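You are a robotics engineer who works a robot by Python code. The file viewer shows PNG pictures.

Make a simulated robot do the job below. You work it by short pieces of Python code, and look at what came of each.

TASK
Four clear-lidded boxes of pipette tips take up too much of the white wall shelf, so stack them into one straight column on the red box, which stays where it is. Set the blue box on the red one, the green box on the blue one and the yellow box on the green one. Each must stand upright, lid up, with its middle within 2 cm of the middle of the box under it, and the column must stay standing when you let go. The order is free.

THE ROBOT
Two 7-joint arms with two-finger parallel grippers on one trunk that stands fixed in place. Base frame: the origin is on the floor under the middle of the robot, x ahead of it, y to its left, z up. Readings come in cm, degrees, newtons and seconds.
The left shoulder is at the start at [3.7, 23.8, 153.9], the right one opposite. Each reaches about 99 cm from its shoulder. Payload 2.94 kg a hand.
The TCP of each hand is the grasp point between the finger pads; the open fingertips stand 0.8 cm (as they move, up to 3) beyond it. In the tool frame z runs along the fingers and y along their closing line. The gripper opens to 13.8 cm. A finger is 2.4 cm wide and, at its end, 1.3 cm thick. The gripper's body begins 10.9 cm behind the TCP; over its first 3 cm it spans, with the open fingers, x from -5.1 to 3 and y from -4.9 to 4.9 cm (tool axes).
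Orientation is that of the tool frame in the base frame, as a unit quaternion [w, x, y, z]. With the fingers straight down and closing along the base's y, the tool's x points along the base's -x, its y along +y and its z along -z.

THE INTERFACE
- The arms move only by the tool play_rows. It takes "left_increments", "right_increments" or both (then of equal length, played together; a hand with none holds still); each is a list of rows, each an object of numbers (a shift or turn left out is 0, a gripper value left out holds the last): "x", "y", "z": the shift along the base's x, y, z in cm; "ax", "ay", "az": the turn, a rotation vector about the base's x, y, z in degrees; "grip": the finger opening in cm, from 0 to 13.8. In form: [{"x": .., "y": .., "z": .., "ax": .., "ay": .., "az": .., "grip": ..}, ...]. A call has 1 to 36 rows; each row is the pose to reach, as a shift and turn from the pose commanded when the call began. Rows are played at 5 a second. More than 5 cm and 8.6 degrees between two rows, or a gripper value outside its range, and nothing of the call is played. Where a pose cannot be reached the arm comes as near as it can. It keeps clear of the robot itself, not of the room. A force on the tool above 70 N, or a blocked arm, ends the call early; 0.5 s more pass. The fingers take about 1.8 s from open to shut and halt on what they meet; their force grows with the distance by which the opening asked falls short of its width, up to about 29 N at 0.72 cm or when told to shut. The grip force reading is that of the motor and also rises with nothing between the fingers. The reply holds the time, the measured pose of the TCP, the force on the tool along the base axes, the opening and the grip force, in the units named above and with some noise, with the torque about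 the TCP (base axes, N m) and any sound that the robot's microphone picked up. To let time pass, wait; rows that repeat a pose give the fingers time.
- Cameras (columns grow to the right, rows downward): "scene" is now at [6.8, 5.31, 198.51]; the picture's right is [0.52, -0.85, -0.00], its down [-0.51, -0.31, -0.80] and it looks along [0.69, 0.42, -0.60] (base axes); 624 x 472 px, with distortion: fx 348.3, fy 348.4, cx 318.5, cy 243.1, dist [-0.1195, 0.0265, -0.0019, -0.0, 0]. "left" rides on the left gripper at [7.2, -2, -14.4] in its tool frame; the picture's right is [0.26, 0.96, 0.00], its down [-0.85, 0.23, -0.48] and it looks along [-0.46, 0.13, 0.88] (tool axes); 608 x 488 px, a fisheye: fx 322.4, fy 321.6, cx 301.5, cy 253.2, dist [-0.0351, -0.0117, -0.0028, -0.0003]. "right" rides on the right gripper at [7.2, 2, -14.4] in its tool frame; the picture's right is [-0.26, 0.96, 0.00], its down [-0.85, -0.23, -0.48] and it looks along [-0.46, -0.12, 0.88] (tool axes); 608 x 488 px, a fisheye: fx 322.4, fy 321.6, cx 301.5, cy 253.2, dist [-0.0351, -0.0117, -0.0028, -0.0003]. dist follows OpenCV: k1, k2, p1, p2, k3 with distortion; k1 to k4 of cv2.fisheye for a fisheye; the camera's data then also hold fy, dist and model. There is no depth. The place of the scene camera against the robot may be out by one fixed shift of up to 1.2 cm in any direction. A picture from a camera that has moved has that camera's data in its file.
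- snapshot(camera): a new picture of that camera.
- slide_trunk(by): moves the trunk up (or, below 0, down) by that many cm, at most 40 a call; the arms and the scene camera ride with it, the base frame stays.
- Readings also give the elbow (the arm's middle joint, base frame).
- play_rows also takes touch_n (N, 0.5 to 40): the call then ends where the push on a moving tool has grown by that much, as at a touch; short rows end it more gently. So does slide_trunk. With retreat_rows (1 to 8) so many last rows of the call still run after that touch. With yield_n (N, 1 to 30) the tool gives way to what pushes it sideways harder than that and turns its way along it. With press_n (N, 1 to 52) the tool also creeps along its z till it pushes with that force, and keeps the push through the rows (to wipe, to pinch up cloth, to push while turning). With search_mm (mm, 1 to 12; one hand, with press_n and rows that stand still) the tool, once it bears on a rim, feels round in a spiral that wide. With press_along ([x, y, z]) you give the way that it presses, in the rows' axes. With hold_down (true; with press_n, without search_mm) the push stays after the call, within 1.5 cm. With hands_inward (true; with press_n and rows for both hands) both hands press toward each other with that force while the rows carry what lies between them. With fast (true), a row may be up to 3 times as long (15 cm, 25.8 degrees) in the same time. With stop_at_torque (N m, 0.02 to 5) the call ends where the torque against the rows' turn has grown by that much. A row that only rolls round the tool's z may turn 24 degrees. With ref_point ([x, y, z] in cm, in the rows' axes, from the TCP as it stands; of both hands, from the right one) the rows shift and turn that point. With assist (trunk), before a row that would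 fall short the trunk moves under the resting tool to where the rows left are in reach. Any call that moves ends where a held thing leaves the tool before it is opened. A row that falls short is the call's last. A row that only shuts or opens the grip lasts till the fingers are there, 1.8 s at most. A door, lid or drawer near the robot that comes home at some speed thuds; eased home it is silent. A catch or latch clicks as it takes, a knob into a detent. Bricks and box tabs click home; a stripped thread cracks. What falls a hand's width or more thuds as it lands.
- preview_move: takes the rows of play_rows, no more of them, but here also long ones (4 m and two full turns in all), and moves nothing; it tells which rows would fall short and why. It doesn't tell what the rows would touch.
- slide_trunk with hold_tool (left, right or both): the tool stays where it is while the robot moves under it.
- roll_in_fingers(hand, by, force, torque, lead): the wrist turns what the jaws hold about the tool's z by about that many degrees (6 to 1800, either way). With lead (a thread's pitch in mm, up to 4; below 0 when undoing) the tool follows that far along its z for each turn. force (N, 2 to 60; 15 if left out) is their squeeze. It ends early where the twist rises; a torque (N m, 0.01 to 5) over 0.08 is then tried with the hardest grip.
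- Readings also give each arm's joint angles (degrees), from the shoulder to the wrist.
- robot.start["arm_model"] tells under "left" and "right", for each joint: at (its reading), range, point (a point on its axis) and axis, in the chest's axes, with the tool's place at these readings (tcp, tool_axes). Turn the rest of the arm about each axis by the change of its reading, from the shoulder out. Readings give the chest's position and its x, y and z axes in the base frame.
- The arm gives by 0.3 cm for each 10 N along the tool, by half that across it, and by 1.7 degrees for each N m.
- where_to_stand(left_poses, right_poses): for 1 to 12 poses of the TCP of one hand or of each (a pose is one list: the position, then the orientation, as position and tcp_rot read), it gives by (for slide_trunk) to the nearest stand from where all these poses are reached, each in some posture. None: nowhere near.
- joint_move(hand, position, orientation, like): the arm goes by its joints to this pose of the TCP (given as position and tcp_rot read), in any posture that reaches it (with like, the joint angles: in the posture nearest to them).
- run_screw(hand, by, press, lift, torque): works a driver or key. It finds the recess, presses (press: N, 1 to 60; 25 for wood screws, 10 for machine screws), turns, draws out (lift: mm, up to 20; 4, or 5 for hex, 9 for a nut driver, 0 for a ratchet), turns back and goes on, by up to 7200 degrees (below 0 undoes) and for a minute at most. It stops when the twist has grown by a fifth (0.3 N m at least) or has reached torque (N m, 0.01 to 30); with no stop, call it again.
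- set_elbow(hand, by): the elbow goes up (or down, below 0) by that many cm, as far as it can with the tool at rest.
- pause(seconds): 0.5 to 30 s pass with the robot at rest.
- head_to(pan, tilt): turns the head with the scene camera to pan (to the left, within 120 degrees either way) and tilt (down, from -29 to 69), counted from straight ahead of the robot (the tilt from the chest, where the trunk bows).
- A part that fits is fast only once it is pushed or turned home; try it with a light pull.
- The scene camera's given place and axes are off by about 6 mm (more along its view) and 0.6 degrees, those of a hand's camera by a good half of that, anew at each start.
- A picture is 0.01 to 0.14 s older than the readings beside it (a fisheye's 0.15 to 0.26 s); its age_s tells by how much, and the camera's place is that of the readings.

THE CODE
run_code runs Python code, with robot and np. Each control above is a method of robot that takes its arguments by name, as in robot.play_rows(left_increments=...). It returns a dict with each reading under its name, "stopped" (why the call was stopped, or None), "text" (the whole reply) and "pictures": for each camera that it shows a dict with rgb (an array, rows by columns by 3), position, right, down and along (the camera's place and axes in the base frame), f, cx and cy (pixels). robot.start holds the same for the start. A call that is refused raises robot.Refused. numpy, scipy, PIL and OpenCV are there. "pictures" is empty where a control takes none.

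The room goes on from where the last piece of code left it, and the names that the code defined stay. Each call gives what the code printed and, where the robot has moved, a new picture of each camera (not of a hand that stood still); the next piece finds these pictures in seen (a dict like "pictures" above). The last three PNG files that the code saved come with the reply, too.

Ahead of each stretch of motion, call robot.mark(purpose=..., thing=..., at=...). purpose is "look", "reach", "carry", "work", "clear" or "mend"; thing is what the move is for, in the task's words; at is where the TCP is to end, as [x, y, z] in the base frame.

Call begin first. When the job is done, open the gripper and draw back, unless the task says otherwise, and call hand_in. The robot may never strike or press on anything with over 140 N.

Request:
begin()

```text
The code runs in /workdir/runs/start0.
time_s: 0.0
left_position: [24.86, 35.27, 165.13]
left_tcp_rot: [0.0, 0.001, 1.0, 0.0]
left_ft_force: [0.2, 0.1, 0.2]
left_ft_torque: [0.01, 0.01, -0.01]
left_finger_gap: 13.8
left_grip_force: 0.0
left_joint angles: [132.3, -7.1, 66.0, 121.1, 28.3, 115.0, 67.7]
left_elbow: [28.91, 4.18, 173.67]
right_position: [42.74, 6.12, 152.25]
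right_tcp_rot: [-0.001, -0.001, 1.0, 0.001]
right_ft_force: [-0.5, 0.4, -0.3]
right_ft_torque: [-0.01, 0.02, -0.03]
right_finger_gap: 13.79
right_grip_force: 0.0
right_joint angles: [114.1, 35.2, -73.2, 82.1, -63.3, 99.2, -105.9]
right_elbow: [36.94, -27.55, 171.04]
trunk travel left (down, up): [-67.5, 5.9]
chest position: [0.03, -0.03, 150.48]
chest axes: [[1.0, 0.0004, -0.0012], [-0.0004, 1.0, -0.0001], [0.0012, 0.0001, 1.0]]
head pan, tilt: [31.4, 36.5]
at 0 s; pictures: scene, right, left
```

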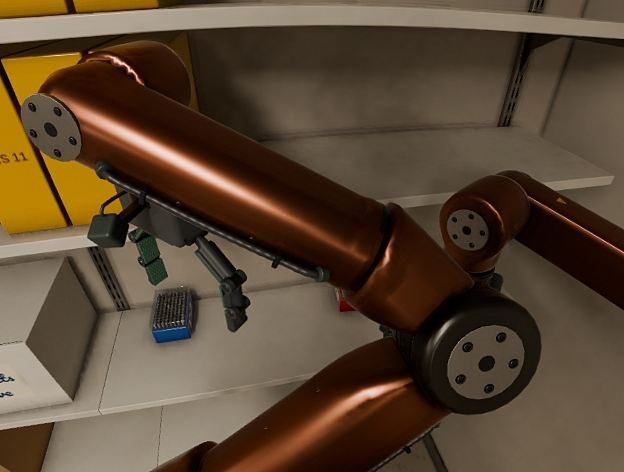

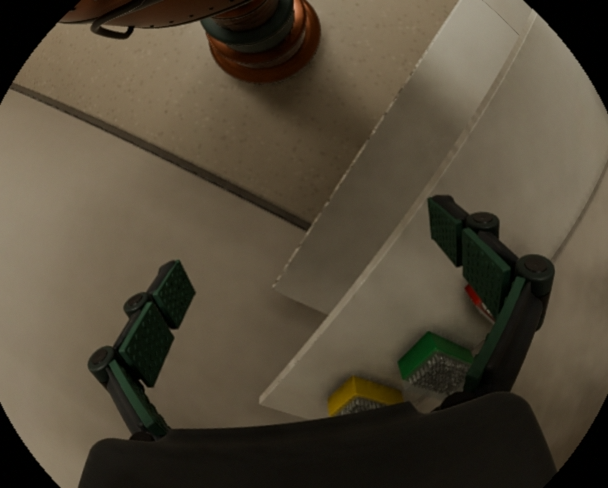

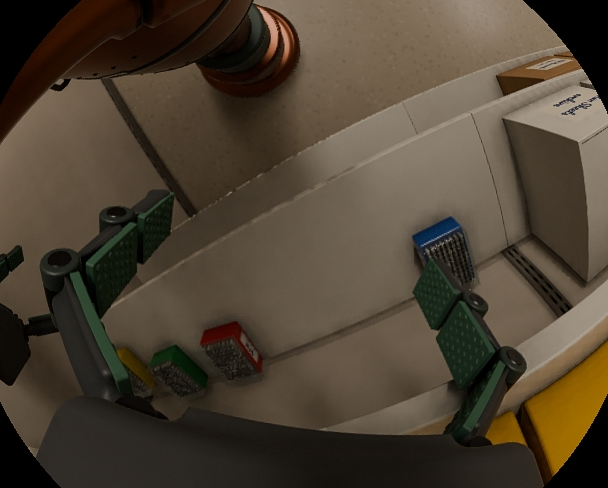

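```python
import cv2, os
from PIL import Image
S=robot.start
print(S.keys())
for k,v in S['pictures'].items():
    print(k,{a:b for a,b in v.items() if a!='rgb'})
print(S['arm_model'])
print(S['text'])
def save(pic,name,box=None,s=2):
    im=Image.fromarray(pic['rgb'])
    if box: im=im.crop(box)
    im=im.resize((int(im.width*s),int(im.height*s)),Image.LANCZOS)
    im.save(name)
for k in ['scene','left','right']:
    save(S['pictures'][k],k+'0.png')
```

```text
dict_keys(['stopped', 'text', 'time_s', 'left_position', 'left_tcp_rot', 'left_ft_force', 'left_ft_torque', 'left_finger_gap', 'left_grip_force', 'left_joint angles', 'left_elbow', 'right_position', 'right_tcp_rot', 'right_ft_force', 'right_ft_torque', 'right_finger_gap', 'right_grip_force', 'right_joint angles', 'right_elbow', 'trunk travel left (down, up)', 'chest position', 'chest axes', 'head pan, tilt', 'pictures', 'arm_model'])
scene {'position': array([  6.8 ,   5.31, 198.51]), 'right': array([ 5.213e-01, -8.534e-01, -1.000e-04]), 'down': array([-0.5083, -0.3104, -0.8033]), 'along': array([ 0.6855,  0.4188, -0.5956]), 'f': 348.3, 'cx': 318.5, 'cy': 243.1, 'fy': 348.4, 'dist': array([-0.1195,  0.0265, -0.0019, -0.    ,  0.    ]), 'model': 'radial', 'age_s': 0.049}
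right {'position': array([ 35.54,   8.  , 166.61]), 'right': array([2.603e-01, 9.655e-01, 9.000e-04]), 'down': array([ 0.8498, -0.2295,  0.4745]), 'along': array([ 0.4584, -0.1227, -0.8802]), 'f': 322.4, 'cx': 301.5, 'cy': 253.2, 'fy': 321.6, 'dist': array([-0.0351, -0.0117, -0.0028, -0.0003]), 'model': 'fisheye', 'age_s': 0.226}
left {'position': array([ 17.62,  33.33, 179.67]), 'right': array([-2.643e-01,  9.645e-01,  1.000e-04]), 'down': array([0.8486, 0.2324, 0.4754]), 'along': array([ 0.4585,  0.1257, -0.8798]), 'f': 322.4, 'cx': 301.5, 'cy': 253.2, 'fy': 321.6, 'dist': array([-0.0351, -0.0117, -0.0028, -0.0003]), 'model': 'fisheye', 'age_s': 0.239}
{'left': {'at': [132.3, -7.09, 66.01, 121.14, 28.3, 115.03, 67.66], 'range': [[-66.0, 170.0], [-23.0, 147.0], [-147.0, 147.0], [2.0, 144.0], [-164.0, 164.0], [-115.0, 115.0], [-172.0, 172.0]], 'point': [[1.96, 17.49, 0.01], [3.58, 23.8, 3.5], [11.15, 17.35, 8.72], [28.83, 4.31, 23.36], [26.84, 13.05, 30.57], [24.79, 35.23, 40.52], [24.8, 35.24, 35.02]], 'axis': [[0.0001, -0.9553, -0.2956], [-0.6732, -0.2186, 0.7064], [-0.6741, 0.5741, -0.4647], [-0.7386, -0.5206, 0.4283], [0.3452, -0.8378, -0.423], [-0.9248, -0.3804, -0.0014], [-0.0014, -0.0004, 1.0]], 'slides': [False, False, False, False, False, False, False], 'tcp': [24.82, 35.24, 14.82], 'tool_axes': [[-1.0, -0.0004, -0.0014], [-0.0004, 1.0, 0.0004], [0.0014, 0.0004, -1.0]]}, 'right': {'at': [114.12, 35.19, -73.23, 82.12, -63.25, 99.17, -105.9], 'range': [[-66.0, 170.0], [-23.0, 147.0], [-147.0, 147.0], [2.0, 144.0], [-164.0, 164.0], [-115.0, 115.0], [-172.0, 172.0]], 'point': [[1.96, -17.5, 0.01], [3.95, -23.99, 2.95], [13.7, -26.01, 8.15], [36.93, -27.62, 20.59], [42.57, -18.12, 23.78], [42.61, 5.99, 27.54], [42.61, 5.99, 22.04]], 'axis': [[-0.0001, -0.9554, 0.2955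], [0.4089, -0.2697, -0.8718], [0.8679, -0.1804, 0.4629], [-0.4729, -0.0147, 0.881], [0.2696, 0.9495, 0.1606], [-0.9619, 0.2733, -0.001], [0.0013, 0.0009, -1.0]], 'slides': [False, False, False, False, False, False, False], 'tcp': [42.64, 6.01, 1.84], 'tool_axes': [[-1.0, -0.0007, -0.0013], [-0.0007, 1.0, 0.0009], [0.0013, 0.0009, -1.0]]}}
time_s: 0.0
left_position: [24.86, 35.27, 165.13]
left_tcp_rot: [0.0, 0.001, 1.0, 0.0]
left_ft_force: [0.2, 0.1, 0.2]
left_ft_torque: [0.01, 0.01, -0.01]
left_finger_gap: 13.8
left_grip_force: 0.0
left_joint angles: [132.3, -7.1, 66.0, 121.1, 28.3, 115.0, 67.7]
left_elbow: [28.91, 4.18, 173.67]
right_position: [42.74, 6.12, 152.25]
right_tcp_rot: [-0.001, -0.001, 1.0, 0.001]
right_ft_force: [-0.5, 0.4, -0.3]
right_ft_torque: [-0.01, 0.02, -0.03]
right_finger_gap: 13.79
right_grip_force: 0.0
right_joint angles: [114.1, 35.2, -73.2, 82.1, -63.3, 99.2, -105.9]
right_elbow: [36.94, -27.55, 171.04]
trunk travel left (down, up): [-67.5, 5.9]
chest position: [0.03, -0.03, 150.48]
chest axes: [[1.0, 0.0004, -0.0012], [-0.0004, 1.0, -0.0001], [0.0012, 0.0001, 1.0]]
head pan, tilt: [31.4, 36.5]
at 0 s; pictures: scene0.png, left0.png, right0.png
```

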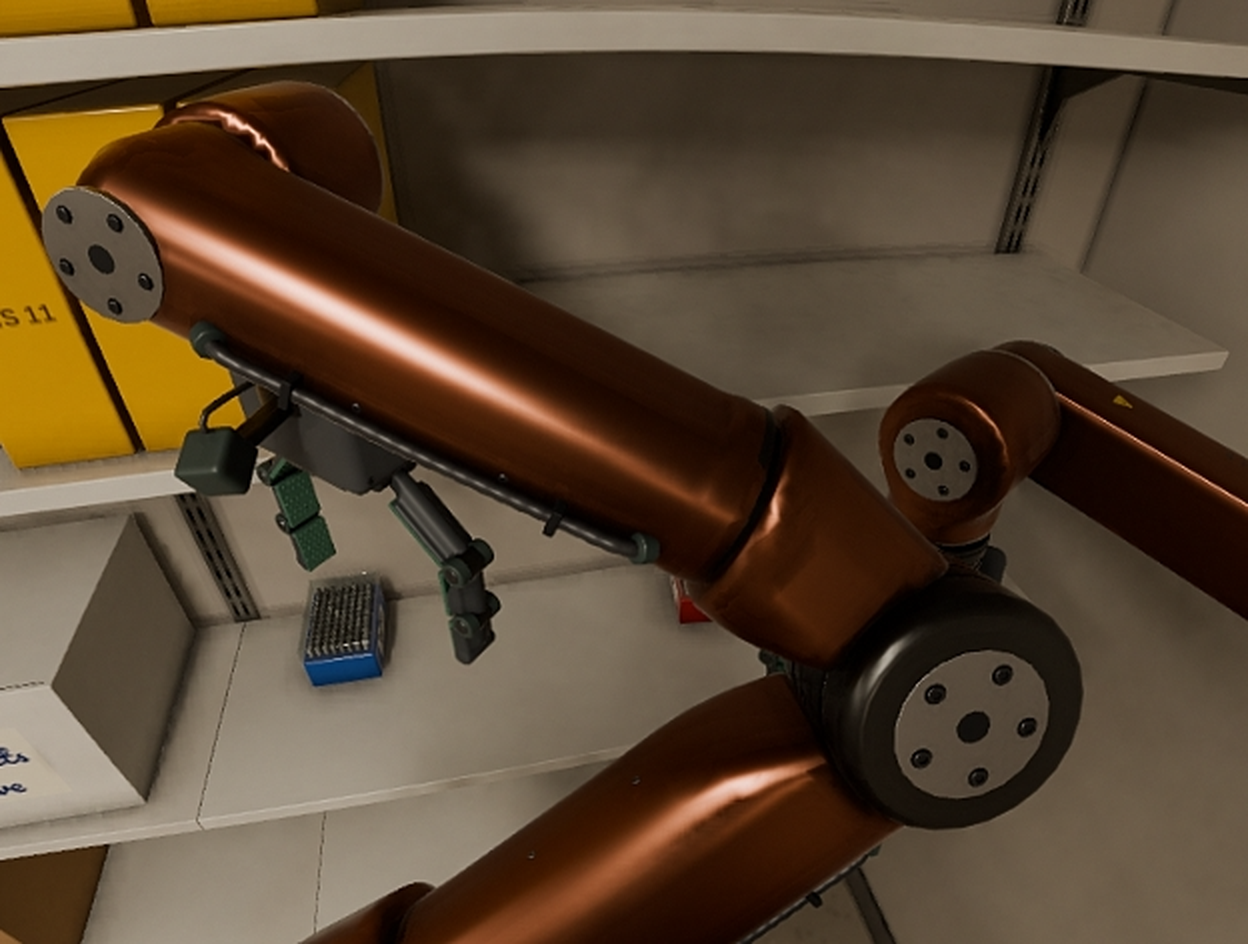

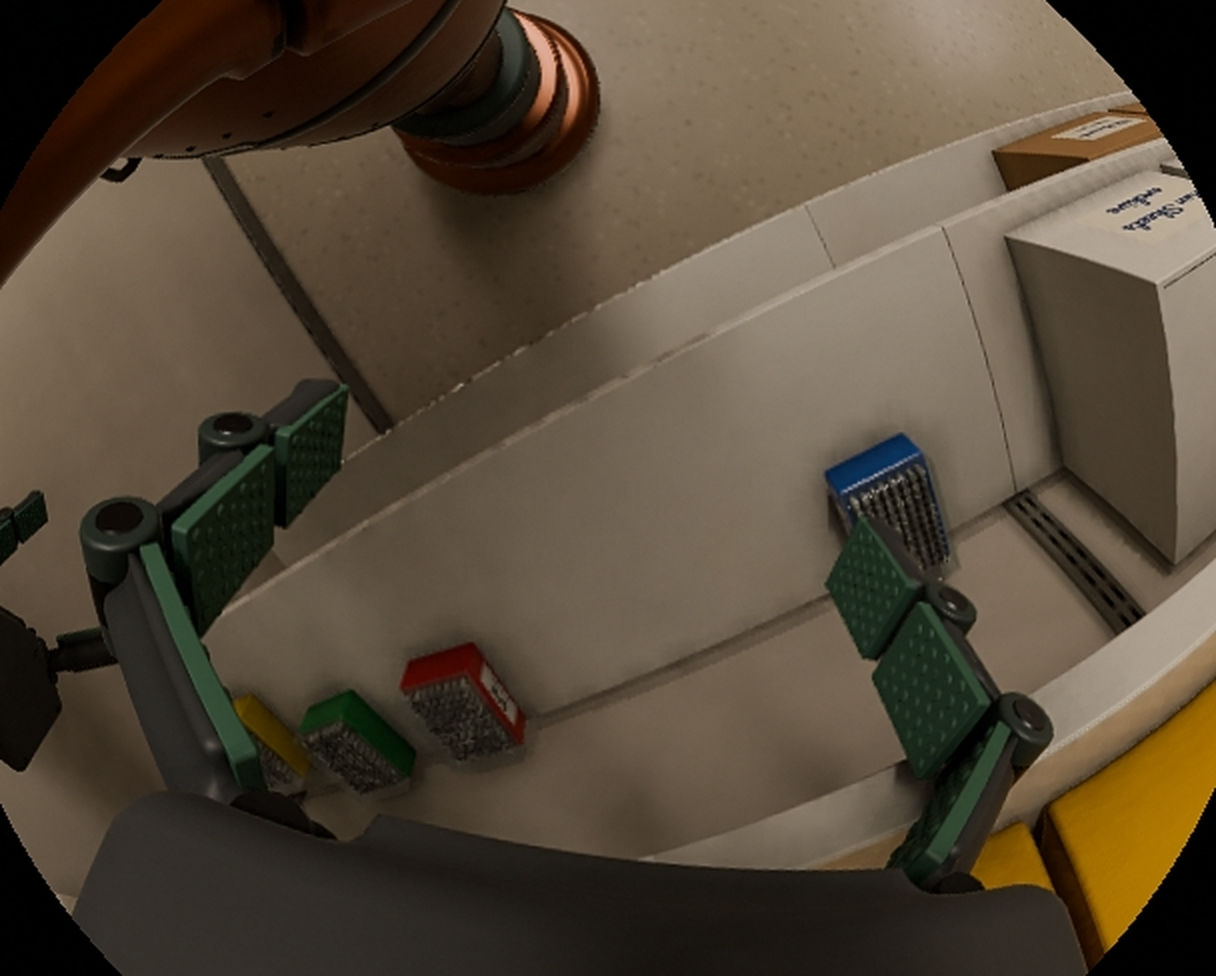

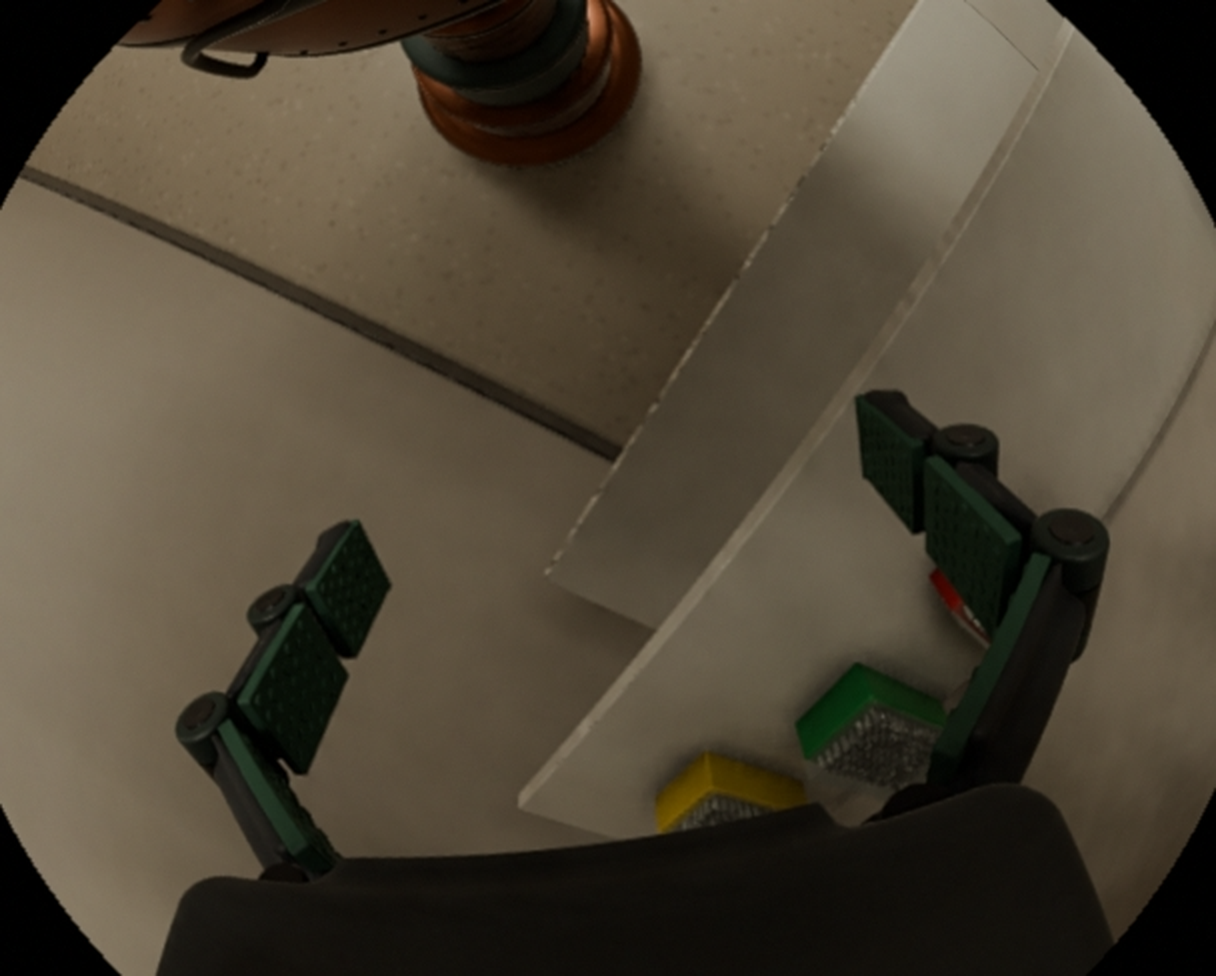

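```python
from scipy.spatial.transform import Rotation as Rot
from scipy.optimize import least_squares
def K(p): return np.array([[p['f'],0,p['cx']],[0,p['fy'],p['cy']],[0,0,1.]])
def Rm(p):
    M=np.array([p['right'],p['down'],p['along']],float).T
    U,_,Vt=np.linalg.svd(M); return U@Vt
def ray(p,u,v):
    pt=np.array([[[u,v]]],float)
    if p['model']=='fisheye':
        xd=(u-p['cx'])/p['f']; yd=(v-p['cy'])/p['fy']; td=np.hypot(xd,yd); th=td; k=p['dist']
        for i in range(30):
            f=th*(1+k[0]*th**2+k[1]*th**4+k[2]*th**6+k[3]*th**8)-td
            df=1+3*k[0]*th**2+5*k[1]*th**4+7*k[2]*th**6+9*k[3]*th**8
            th-=f/df
        d=np.array([np.sin(th)*xd/max(td,1e-9),np.sin(th)*yd/max(td,1e-9),np.cos(th)])
    else:
        q=cv2.undistortPointsIter(pt,K(p),np.array(p['dist'],float),None,None,(3,100,1e-9))[0,0]
        d=np.array([q[0],q[1],1.]); d/=np.linalg.norm(d)
    return Rm(p)@d
def proj(p,X):
    X=np.atleast_2d(np.array(X,float))
    c=(X-p['position'])@Rm(p)
    k=p['dist']
    if p['model']=='fisheye':
        r=np.hypot(c[:,0],c[:,1]); th=np.arctan2(r,c[:,2])
        td=th*(1+k[0]*th**2+k[1]*th**4+k[2]*th**6+k[3]*th**8)
        x=td*c[:,0]/np.maximum(r,1e-9); y=td*c[:,1]/np.maximum(r,1e-9)
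    else:
        a=c[:,0]/c[:,2]; b=c[:,1]/c[:,2]; r2=a*a+b*b
        g=1+k[0]*r2+k[1]*r2**2+k[4]*r2**3
        x=a*g+2*k[2]*a*b+k[3]*(r2+2*a*a); y=b*g+k[2]*(r2+2*b*b)+2*k[3]*a*b
    return np.stack([p['f']*x+p['cx'],p['fy']*y+p['cy']],1)
def onz(p,u,v,z):
    d=ray(p,u,v); t=(z-p['position'][2])/d[2]; return p['position']+t*d
def tri(obs):
    A=np.zeros((3,3)); b=np.zeros(3)
    for p,u,v in obs:
        d=ray(p,u,v); M=np.eye(3)-np.outer(d,d); A+=M; b+=M@p['position']
    X=np.linalg.solve(A,b)
    return X,[np.round(proj(p,X)[0]-[u,v],1) for p,u,v in obs]
def zoom(pic,name,box,s=8,gain=1.0,lines=None,grid=True):
    from PIL import ImageDraw
    a=pic['rgb'].astype(float)
    a=np.clip(255*(a/255)**(1/gain),0,255).astype(np.uint8)
    im=Image.fromarray(a).crop(box); im=im.resize((im.width*s,im.height*s),Image.BICUBIC)
    d=ImageDraw.Draw(im)
    if grid:
        for u in range((box[0]//10+1)*10,box[2],10):
            x=(u-box[0]+0.5)*s; d.line([(x,0),(x,8)],fill=(0,255,255)); d.text((x+2,8),str(u),fill=(0,255,255))
        for v in range((box[1]//10+1)*10,box[3],10):
            y=(v-box[1]+0.5)*s; d.line([(0,y),(8,y)],fill=(0,255,255)); d.text((10,y-5),str(v),fill=(0,255,255))
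    if lines:
        for L,col in lines:
            q=proj(pic,L); q=(q-[box[0],box[1]]+0.5)*s
            d.line([tuple(t) for t in q],fill=col,width=1)
    im.save(name)
P0=S['pictures']
zoom(P0['scene'],'a.png',(130,270,230,355),10,1.4)
zoom(P0['left'],'b.png',(395,205,495,300),10,1.4)
zoom(P0['left'],'c.png',(105,310,275,410),7,1.5)
```

```text
at 0 s; pictures: a.png, b.png, c.png
```

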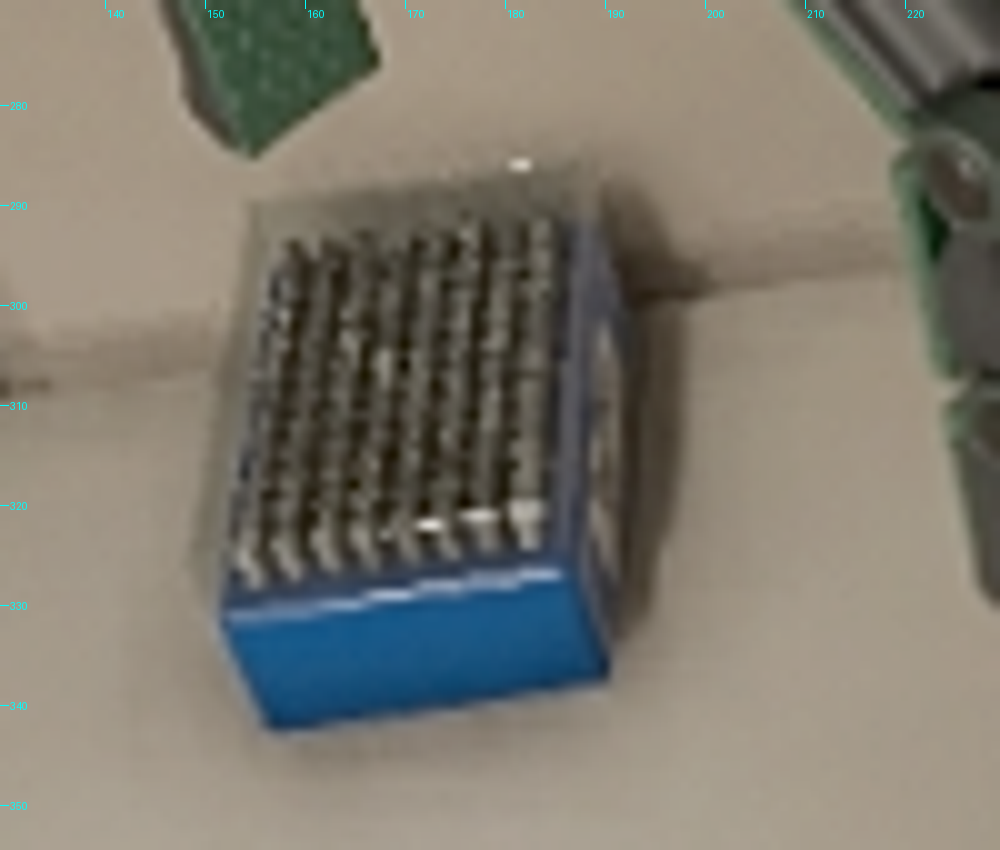

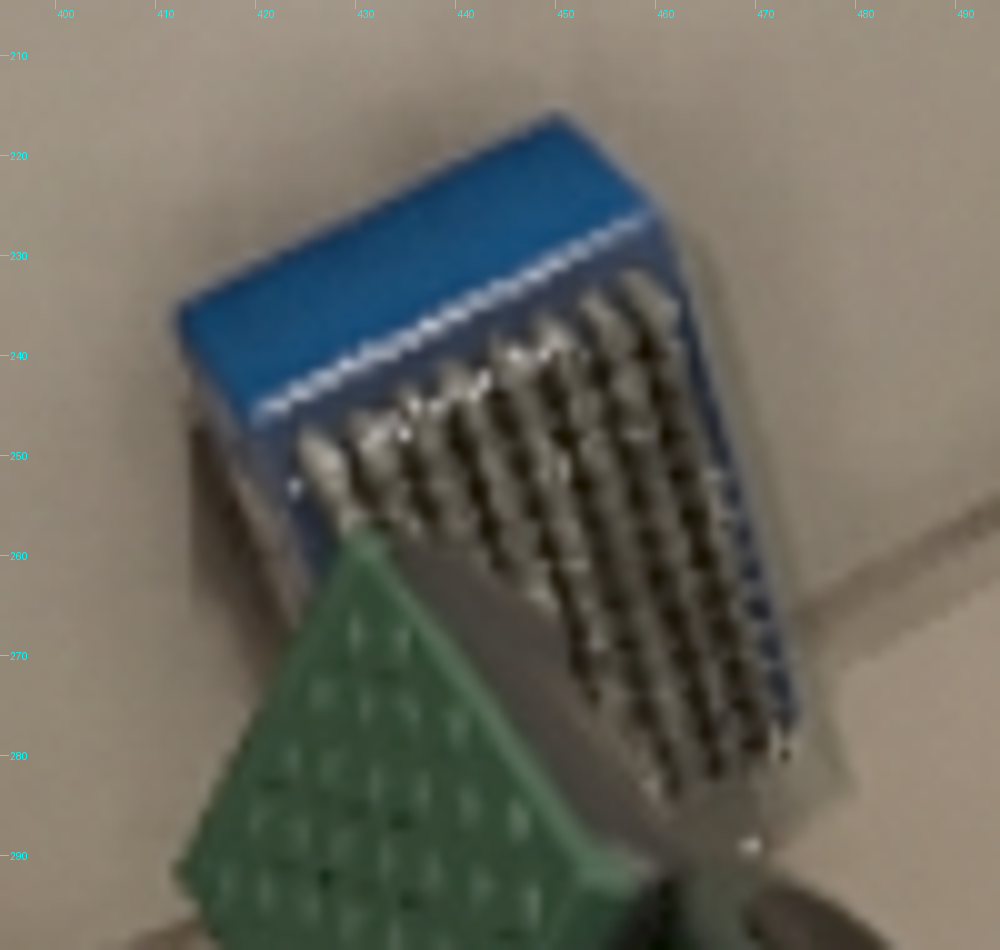

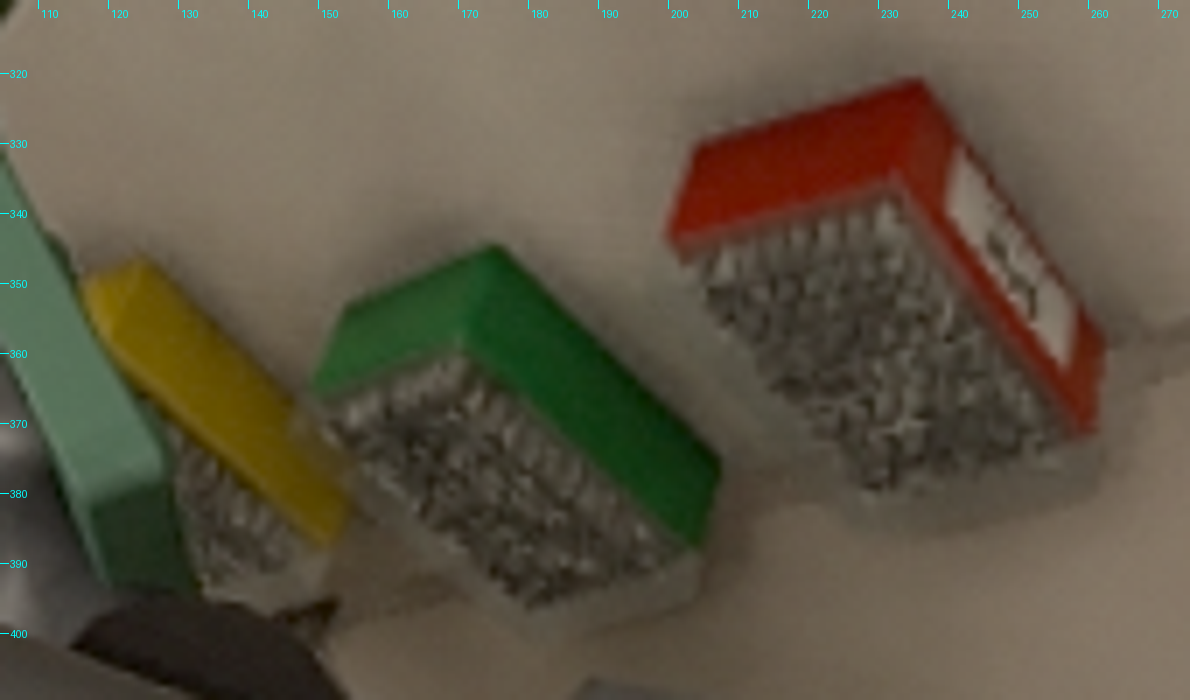

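```python
sc,lf,rt=P0['scene'],P0['left'],P0['right']
print('blue FL bottom',tri([(sc,156.3,342.5),(lf,450.3,215.5)]))
print('blue FR bottom',tri([(sc,190.4,337.3),(lf,411.7,235.7)]))
print('blue FL top',tri([(sc,151.8,331.2),(lf,460.3,225.3)]))
print('blue FR top',tri([(sc,186.3,326.5),(lf,419.2,246)]))
print('blue BL lid',tri([(sc,154.3,289.7),(lf,480,283)]))
print('seam front',tri([(sc,99,411),(lf,471,113.5)]))
print('seam back',tri([(sc,122,311),(lf,507.5,245)]))
zoom(rt,'a.png',(315,270,505,425),6,1.5)
zoom(sc,'b.png',(320,270,420,350),8,1.5)
```

```text
blue FL bottom (array([ 27.39549474,  59.44391752, 137.47906606]), [array([-0.4,  0.2]), array([-0.4,  0.4])])
blue FR bottom (array([ 33.09265153,  55.37277617, 135.92088046]), [array([-0.9,  0.7]), array([-0.8,  1.3])])
blue FL top (array([ 27.43173992,  59.32675486, 141.30658327]), [array([-0.7,  0.3]), array([-0.7,  0.8])])
blue FR top (array([ 32.99053945,  55.28757658, 139.77074957]), [array([-1. ,  0.8]), array([-0.9,  1.6])])
blue BL lid (array([ 33.49608579,  64.26032473, 145.80372735]), [array([-1.1,  0.8]), array([-1. ,  1.7])])
seam front (array([ 10.94957566,  58.60116807, 133.85955788]), [array([ 0.5, -0. ]), array([ 0.5, -0.2])])
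seam back (array([ 27.57181349,  70.1626779 , 141.07532006]), [array([ 0.3, -0. ]), array([ 0.3, -0.2])])
at 0 s; pictures: a.png, b.png
```

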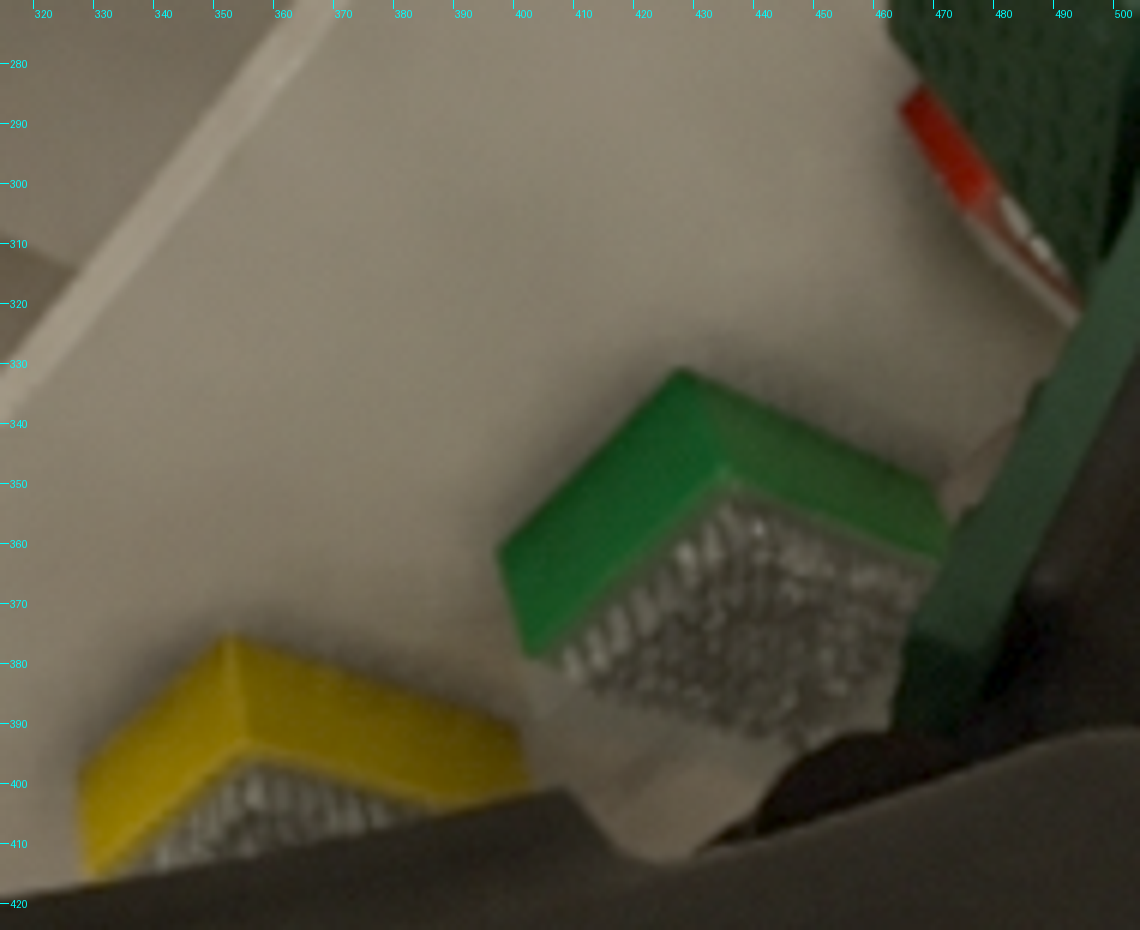

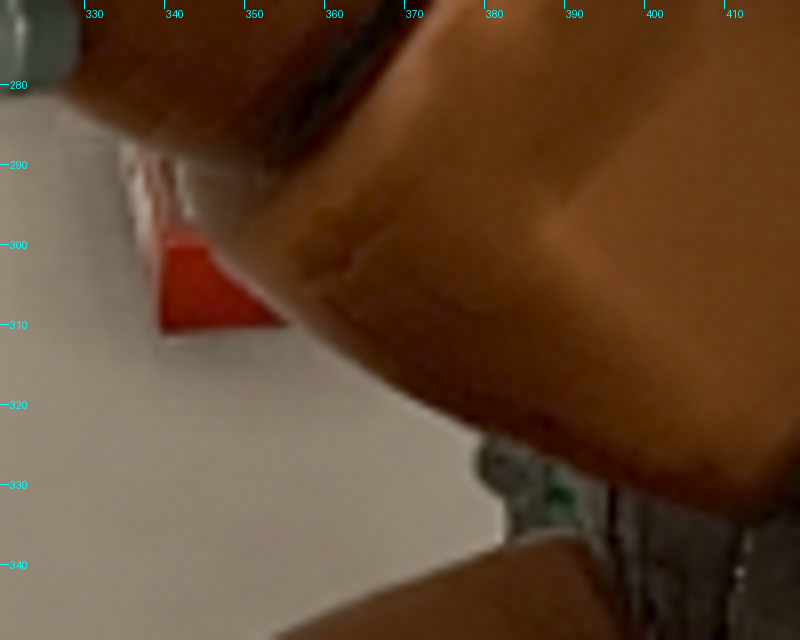

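```python
np.set_printoptions(precision=2,suppress=True,linewidth=150)
print('green FL bottom',tri([(rt,428.2,330.5),(lf,175.2,344.3)]))
print('green FR bottom',tri([(rt,397.3,361),(lf,154,353.3)]))
print('green FL top',tri([(rt,435.5,348.5),(lf,170.5,358.3)]))
print('green FR top',tri([(rt,402,379),(lf,149,365.5)]))
print('green BL bottom',tri([(rt,469.5,350),(lf,207.5,375.5)]))
print('yellow FL bottom',tri([(rt,352.8,375),(lf,124.7,346.3)]))
print('red FL bottom',tri([(sc,339.7,311),(lf,235.8,320.5)]))
print('red FR bottom',tri([(rt,464.3,287),(lf,204,330.5)]))
```

```text
green FL bottom (array([ 73.12,  18.9 , 130.9 ]), [array([0.2, 0.7]), array([ 0.1, -0.5])])
green FR bottom (array([ 78.76,  13.31, 130.83]), [array([0.2, 0.8]), array([ 0.1, -0.6])])
green FL top (array([ 73.64,  18.96, 134.79]), [array([0.4, 1.4]), array([ 0.2, -1. ])])
green FR top (array([ 79.19,  13.27, 134.63]), [array([0.2, 0.9]), array([ 0.1, -0.6])])
green BL bottom (array([ 81.55,  27.22, 130.87]), [array([0.2, 0.7]), array([ 0.1, -0.6])])
yellow FL bottom (array([ 79.01,   5.37, 131.46]), [array([0.2, 0.8]), array([ 0.1, -0.6])])
red FL bottom (array([ 60.04,  31.75, 132.99]), [array([-0.4,  1.5]), array([-0.2,  2. ])])
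red FR bottom (array([ 66.56,  25.29, 130.54]), [array([0.4, 0.9]), array([ 0. , -0.7])])
at 0 s; pictures: none, as the robot has not moved
```

```python
Z=131
def show(name,p,pts,z):
    X=np.array([onz(p,u,v,z) for u,v in pts]); print(name,z,[tuple(np.round(x[:2],1).tolist()) for x in X]); return X
show('blue sc',sc,[(156.3,342.5),(190.4,337.3),(192.5,301)],Z)
show('blue lf',lf,[(450.3,215.5),(411.7,235.7)],Z)
show('red lf',lf,[(235.8,320.5),(204,330.5),(262.5,358.5)],Z)
show('red sc',sc,[(339.7,311),(355,310)],Z)
show('red rt',rt,[(464.3,287)],Z)
show('green lf',lf,[(175.2,344.3),(154,353.3),(207.5,375.5)],Z)
show('green rt',rt,[(428.2,330.5),(397.3,361),(469.5,350)],Z)
show('yellow rt',rt,[(352.8,375),(327.5,399),(400.5,391)],Z)
show('front edge sc',sc,[(0,425),(99,410),(200,393),(310,373)],Z)
show('front edge lf',lf,[(471,114),(400,144),(300,191),(200,250),(115,305)],Z)
show('front edge rt',rt,[(262,403),(329,318),(430,196),(535,20)],Z)
show('back edge sc',sc,[(122,311),(200,299),(300,284)],Z)
show('back edge lf',lf,[(507.5,245),(400,305),(270,360)],Z)
show('white carton sc',sc,[(72,402),(98,315),(0,414)],Z)
for z in [160,163,166,169,172]:
    show('upper front sc',sc,[(0,245),(85,235),(400,199),(612,176)],z)
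    show('upper back sc',sc,[(260,141),(400,131),(520,126)],z)
    show('upper front lf',lf,[(330,432),(450,390),(530,352),(600,312)],z)
```

```text
blue sc 131 [(29.7, 65.2), (35.4, 59.3), (44.3, 68.1)]
blue lf 131 [(28.8, 63.5), (34.6, 57.9)]
red lf 131 [(61.3, 31.6), (66.3, 25.4), (70.8, 39.0)]
red sc 131 [(62.2, 32.7), (64.5, 29.5)]
red rt 131 [(66.0, 25.0)]
green lf 131 [(73.2, 18.9), (78.8, 13.3), (81.6, 27.2)]
green rt 131 [(72.8, 18.8), (78.3, 13.3), (81.1, 27.1)]
yellow rt 131 [(79.3, 5.3), (85.1, -0.3), (87.7, 13.4)]
front edge sc 131 [(-3.2, 75.7), (11.2, 61.2), (26.1, 46.4), (42.7, 29.4)]
front edge lf 131 [(10.7, 60.1), (20.3, 49.9), (32.3, 37.1), (47.1, 22.8), (66.6, 3.8)]
front edge rt 131 [(83.4, -12.6), (65.3, 4.1), (50.5, 20.3), (27.3, 43.3)]
back edge sc 131 [(31.2, 81.6), (46.0, 66.9), (65.3, 47.1)]
back edge lf 131 [(30.2, 79.7), (49.1, 62.1), (70.8, 40.7)]
white carton sc 131 [(8.7, 67.8), (26.5, 86.0), (-2.1, 78.3)]
upper front sc 160 [(16.7, 87.1), (28.7, 74.1), (75.0, 25.4), (121.2, -21.9)]
upper back sc 160 [(87.4, 76.0), (119.7, 42.0), (152.9, 6.3)]
upper front lf 160 [(50.6, 45.9), (40.4, 56.9), (33.5, 65.4), (26.0, 77.1)]
upper front sc 163 [(15.9, 80.7), (27.0, 68.8), (69.7, 23.8), (112.2, -19.7)]
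upper back sc 163 [(81.1, 70.5), (110.9, 39.1), (141.5, 6.2)]
upper front lf 163 [(45.5, 44.0), (36.9, 53.3), (31.1, 60.5), (24.7, 70.4)]
upper front sc 166 [(15.2, 74.3), (25.3, 63.4), (64.4, 22.3), (103.3, -17.6)]
upper back sc 166 [(74.8, 65.0), (102.2, 36.3), (130.2, 6.1)]
upper front lf 166 [(40.5, 42.1), (33.4, 49.7), (28.7, 55.6), (23.4, 63.7)]
upper front sc 169 [(14.4, 67.9), (23.6, 58.0), (59.0, 20.7), (94.4, -15.5)]
upper back sc 169 [(68.5, 59.5), (93.4, 33.4), (118.8, 6.1)]
upper front lf 169 [(35.5, 40.2), (30.0, 46.1), (26.2, 50.7), (22.1, 57.1)]
upper front sc 172 [(13.6, 61.6), (21.9, 52.7), (53.7, 19.1), (85.5, -13.4)]
upper back sc 172 [(62.3, 54.0), (84.6, 30.6), (107.4, 6.0)]
upper front lf 172 [(30.5, 38.2), (26.5, 42.5), (23.8, 45.8), (20.9, 50.4)]
at 0 s; pictures: none, as the robot has not moved
```

```python
r2=np.sqrt(2)
def ds(X):
    X=np.array(X,float); return np.stack([(X[...,0]+X[...,1])/r2,(X[...,1]-X[...,0])/r2,X[...,2]],-1)
def xy(D):
    D=np.array(D,float); return np.stack([(D[...,0]-D[...,1])/r2,(D[...,0]+D[...,1])/r2,D[...,2]],-1)
print('side wall rt',ds([onz(rt,u,v,0) for u,v in [(15,85),(150,145),(310,224)]]))
print('side wall lf',ds([onz(lf,u,v,0) for u,v in [(110,79),(195,212)]]))
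print('shelf corner',ds(onz(rt,262,403,131)), 'lower shelf corner',[ds(onz(rt,274,287,z)) for z in (88,90,92)])
print('upper corner',[ds(onz(sc,613,176,z)) for z in (171,172,173)])
print('top shelf lower front edge',[ds(np.array([onz(sc,u,v,z) for u,v in [(100,37),(320,26),(600,37)]])) for z in (205,208,211)])
for u,v in [(100,37),(320,26),(600,37)]:
    d=ray(sc,u,v); t=(51.2*r2-sc['position'][0]-sc['position'][1])/(d[0]+d[1]); print(ds(sc['position']+t*d))
for u,v in [(40,240),(40,253),(400,199),(400,207),(610,176),(610,184)]:
    d=ray(sc,u,v); t=(51.2*r2-sc['position'][0]-sc['position'][1])/(d[0]+d[1]); print((u,v),ds(sc['position']+t*d))
AM=S['arm_model']
def fk(hand,q,chest=None,full=False):
    m=AM[hand]; R=np.eye(3); t=np.zeros(3); pts=[]; axs=[]
    for i in range(7):
        p=np.array(m['point'][i]); a=np.array(m['axis'][i]); a=a/np.linalg.norm(a)
        pts.append(R@p+t); axs.append(R@a)
        Ri=Rot.from_rotvec(a*np.radians(q[i]-m['at'][i])).as_matrix()
        t=R@(p-Ri@p)+t; R=R@Ri
    tcp=R@np.array(m['tcp'])+t; T=R@np.array(m['tool_axes']).T
    c=np.array([0.03,-0.03,150.48]) if chest is None else np.array(chest)
    if full: return tcp+c,T,np.array(pts)+c,np.array(axs)
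    return tcp+c,T
for h in ['left','right']:
    print(h,fk(h,AM[h]['at'])[0]); a=fk(h,[0]*7,full=True); print(*a,sep='\n')
zoom(sc,'a.png',(340,100,624,260),4,1.3)
zoom(lf,'b.png',(400,280,608,470),5,1.3)
```

```text
side wall rt [[-175.83  -80.22    0.  ]
 [ -31.81  -79.78    0.  ]
 [  70.54  -78.69    0.  ]]
side wall lf [[-44.16 -78.86   0.  ]
 [ 62.43 -79.88   0.  ]]
shelf corner [ 50.04 -67.92 131.  ] lower shelf corner [array([ 50.61, -70.09,  88.  ]), array([ 50.11, -68.8 ,  90.  ]), array([ 49.6 , -67.51,  92.  ])]
upper corner [array([ 52.56, -72.78, 171.  ]), array([ 50.96, -70.18, 172.  ]), array([ 49.36, -67.57, 173.  ])]
top shelf lower front edge [array([[-99.05, -32.67, 205.  ],
       [-94.23,  24.19, 205.  ],
       [-84.04, 111.93, 205.  ]]), array([[-148.8 ,  -47.29,  208.  ],
       [-141.74,   35.86,  208.  ],
       [-126.85,  164.15,  208.  ]]), array([[-198.54,  -61.9 ,  211.  ],
       [-189.25,   47.53,  211.  ],
       [-169.66,  216.38,  211.  ]])]
[ 51.2   11.47 195.94]
[ 51.2  -11.52 195.82]
[ 51.2  -53.07 195.52]
(40, 240) [ 51.2   26.99 173.1 ]
(40, 253) [ 51.2   27.92 171.06]
(400, 199) [ 51.2 -24.3 172.2]
(400, 207) [ 51.2  -24.51 170.74]
(610, 176) [ 51.2  -69.67 171.93]
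(610, 184) [ 51.2  -70.87 170.08]
left [ 24.85  35.21 165.3 ]
[ 2.01 31.41 52.79]
[[-1.  0.  0.]
 [ 0.  1.  0.]
 [-0.  0. -1.]]
[[  1.99  17.46 150.49]
 [  1.98  24.85 150.49]
 [  1.99  24.85 139.26]
 [  5.17  24.85 113.05]
 [  2.01  24.85 101.99]
 [  2.01  31.4   78.49]
 [  2.01  31.41  72.99]]
[[ 0.   -0.96 -0.3 ]
 [ 1.    0.    0.  ]
 [-0.   -0.    1.  ]
 [-0.   -1.   -0.  ]
 [-0.   -0.    1.  ]
 [-0.   -1.   -0.  ]
 [-0.   -0.    1.  ]]
right [ 42.67   5.98 152.32]
[  2.04 -31.47  52.79]
[[-1. -0.  0.]
 [-0.  1.  0.]
 [-0.  0. -1.]]
[[  1.99 -17.53 150.49]
 [  1.99 -24.93 150.5 ]
 [  1.99 -24.92 139.26]
 [  5.17 -24.92 113.05]
 [  2.   -24.92 102.  ]
 [  2.02 -31.46  78.49]
 [  2.03 -31.47  72.99]]
[[-0.   -0.96  0.3 ]
 [-1.   -0.   -0.  ]
 [ 0.    0.   -1.  ]
 [-0.   -1.   -0.  ]
 [ 0.    0.   -1.  ]
 [ 0.   -1.   -0.  ]
 [ 0.    0.   -1.  ]]
at 0 s; pictures: a.png, b.png
```

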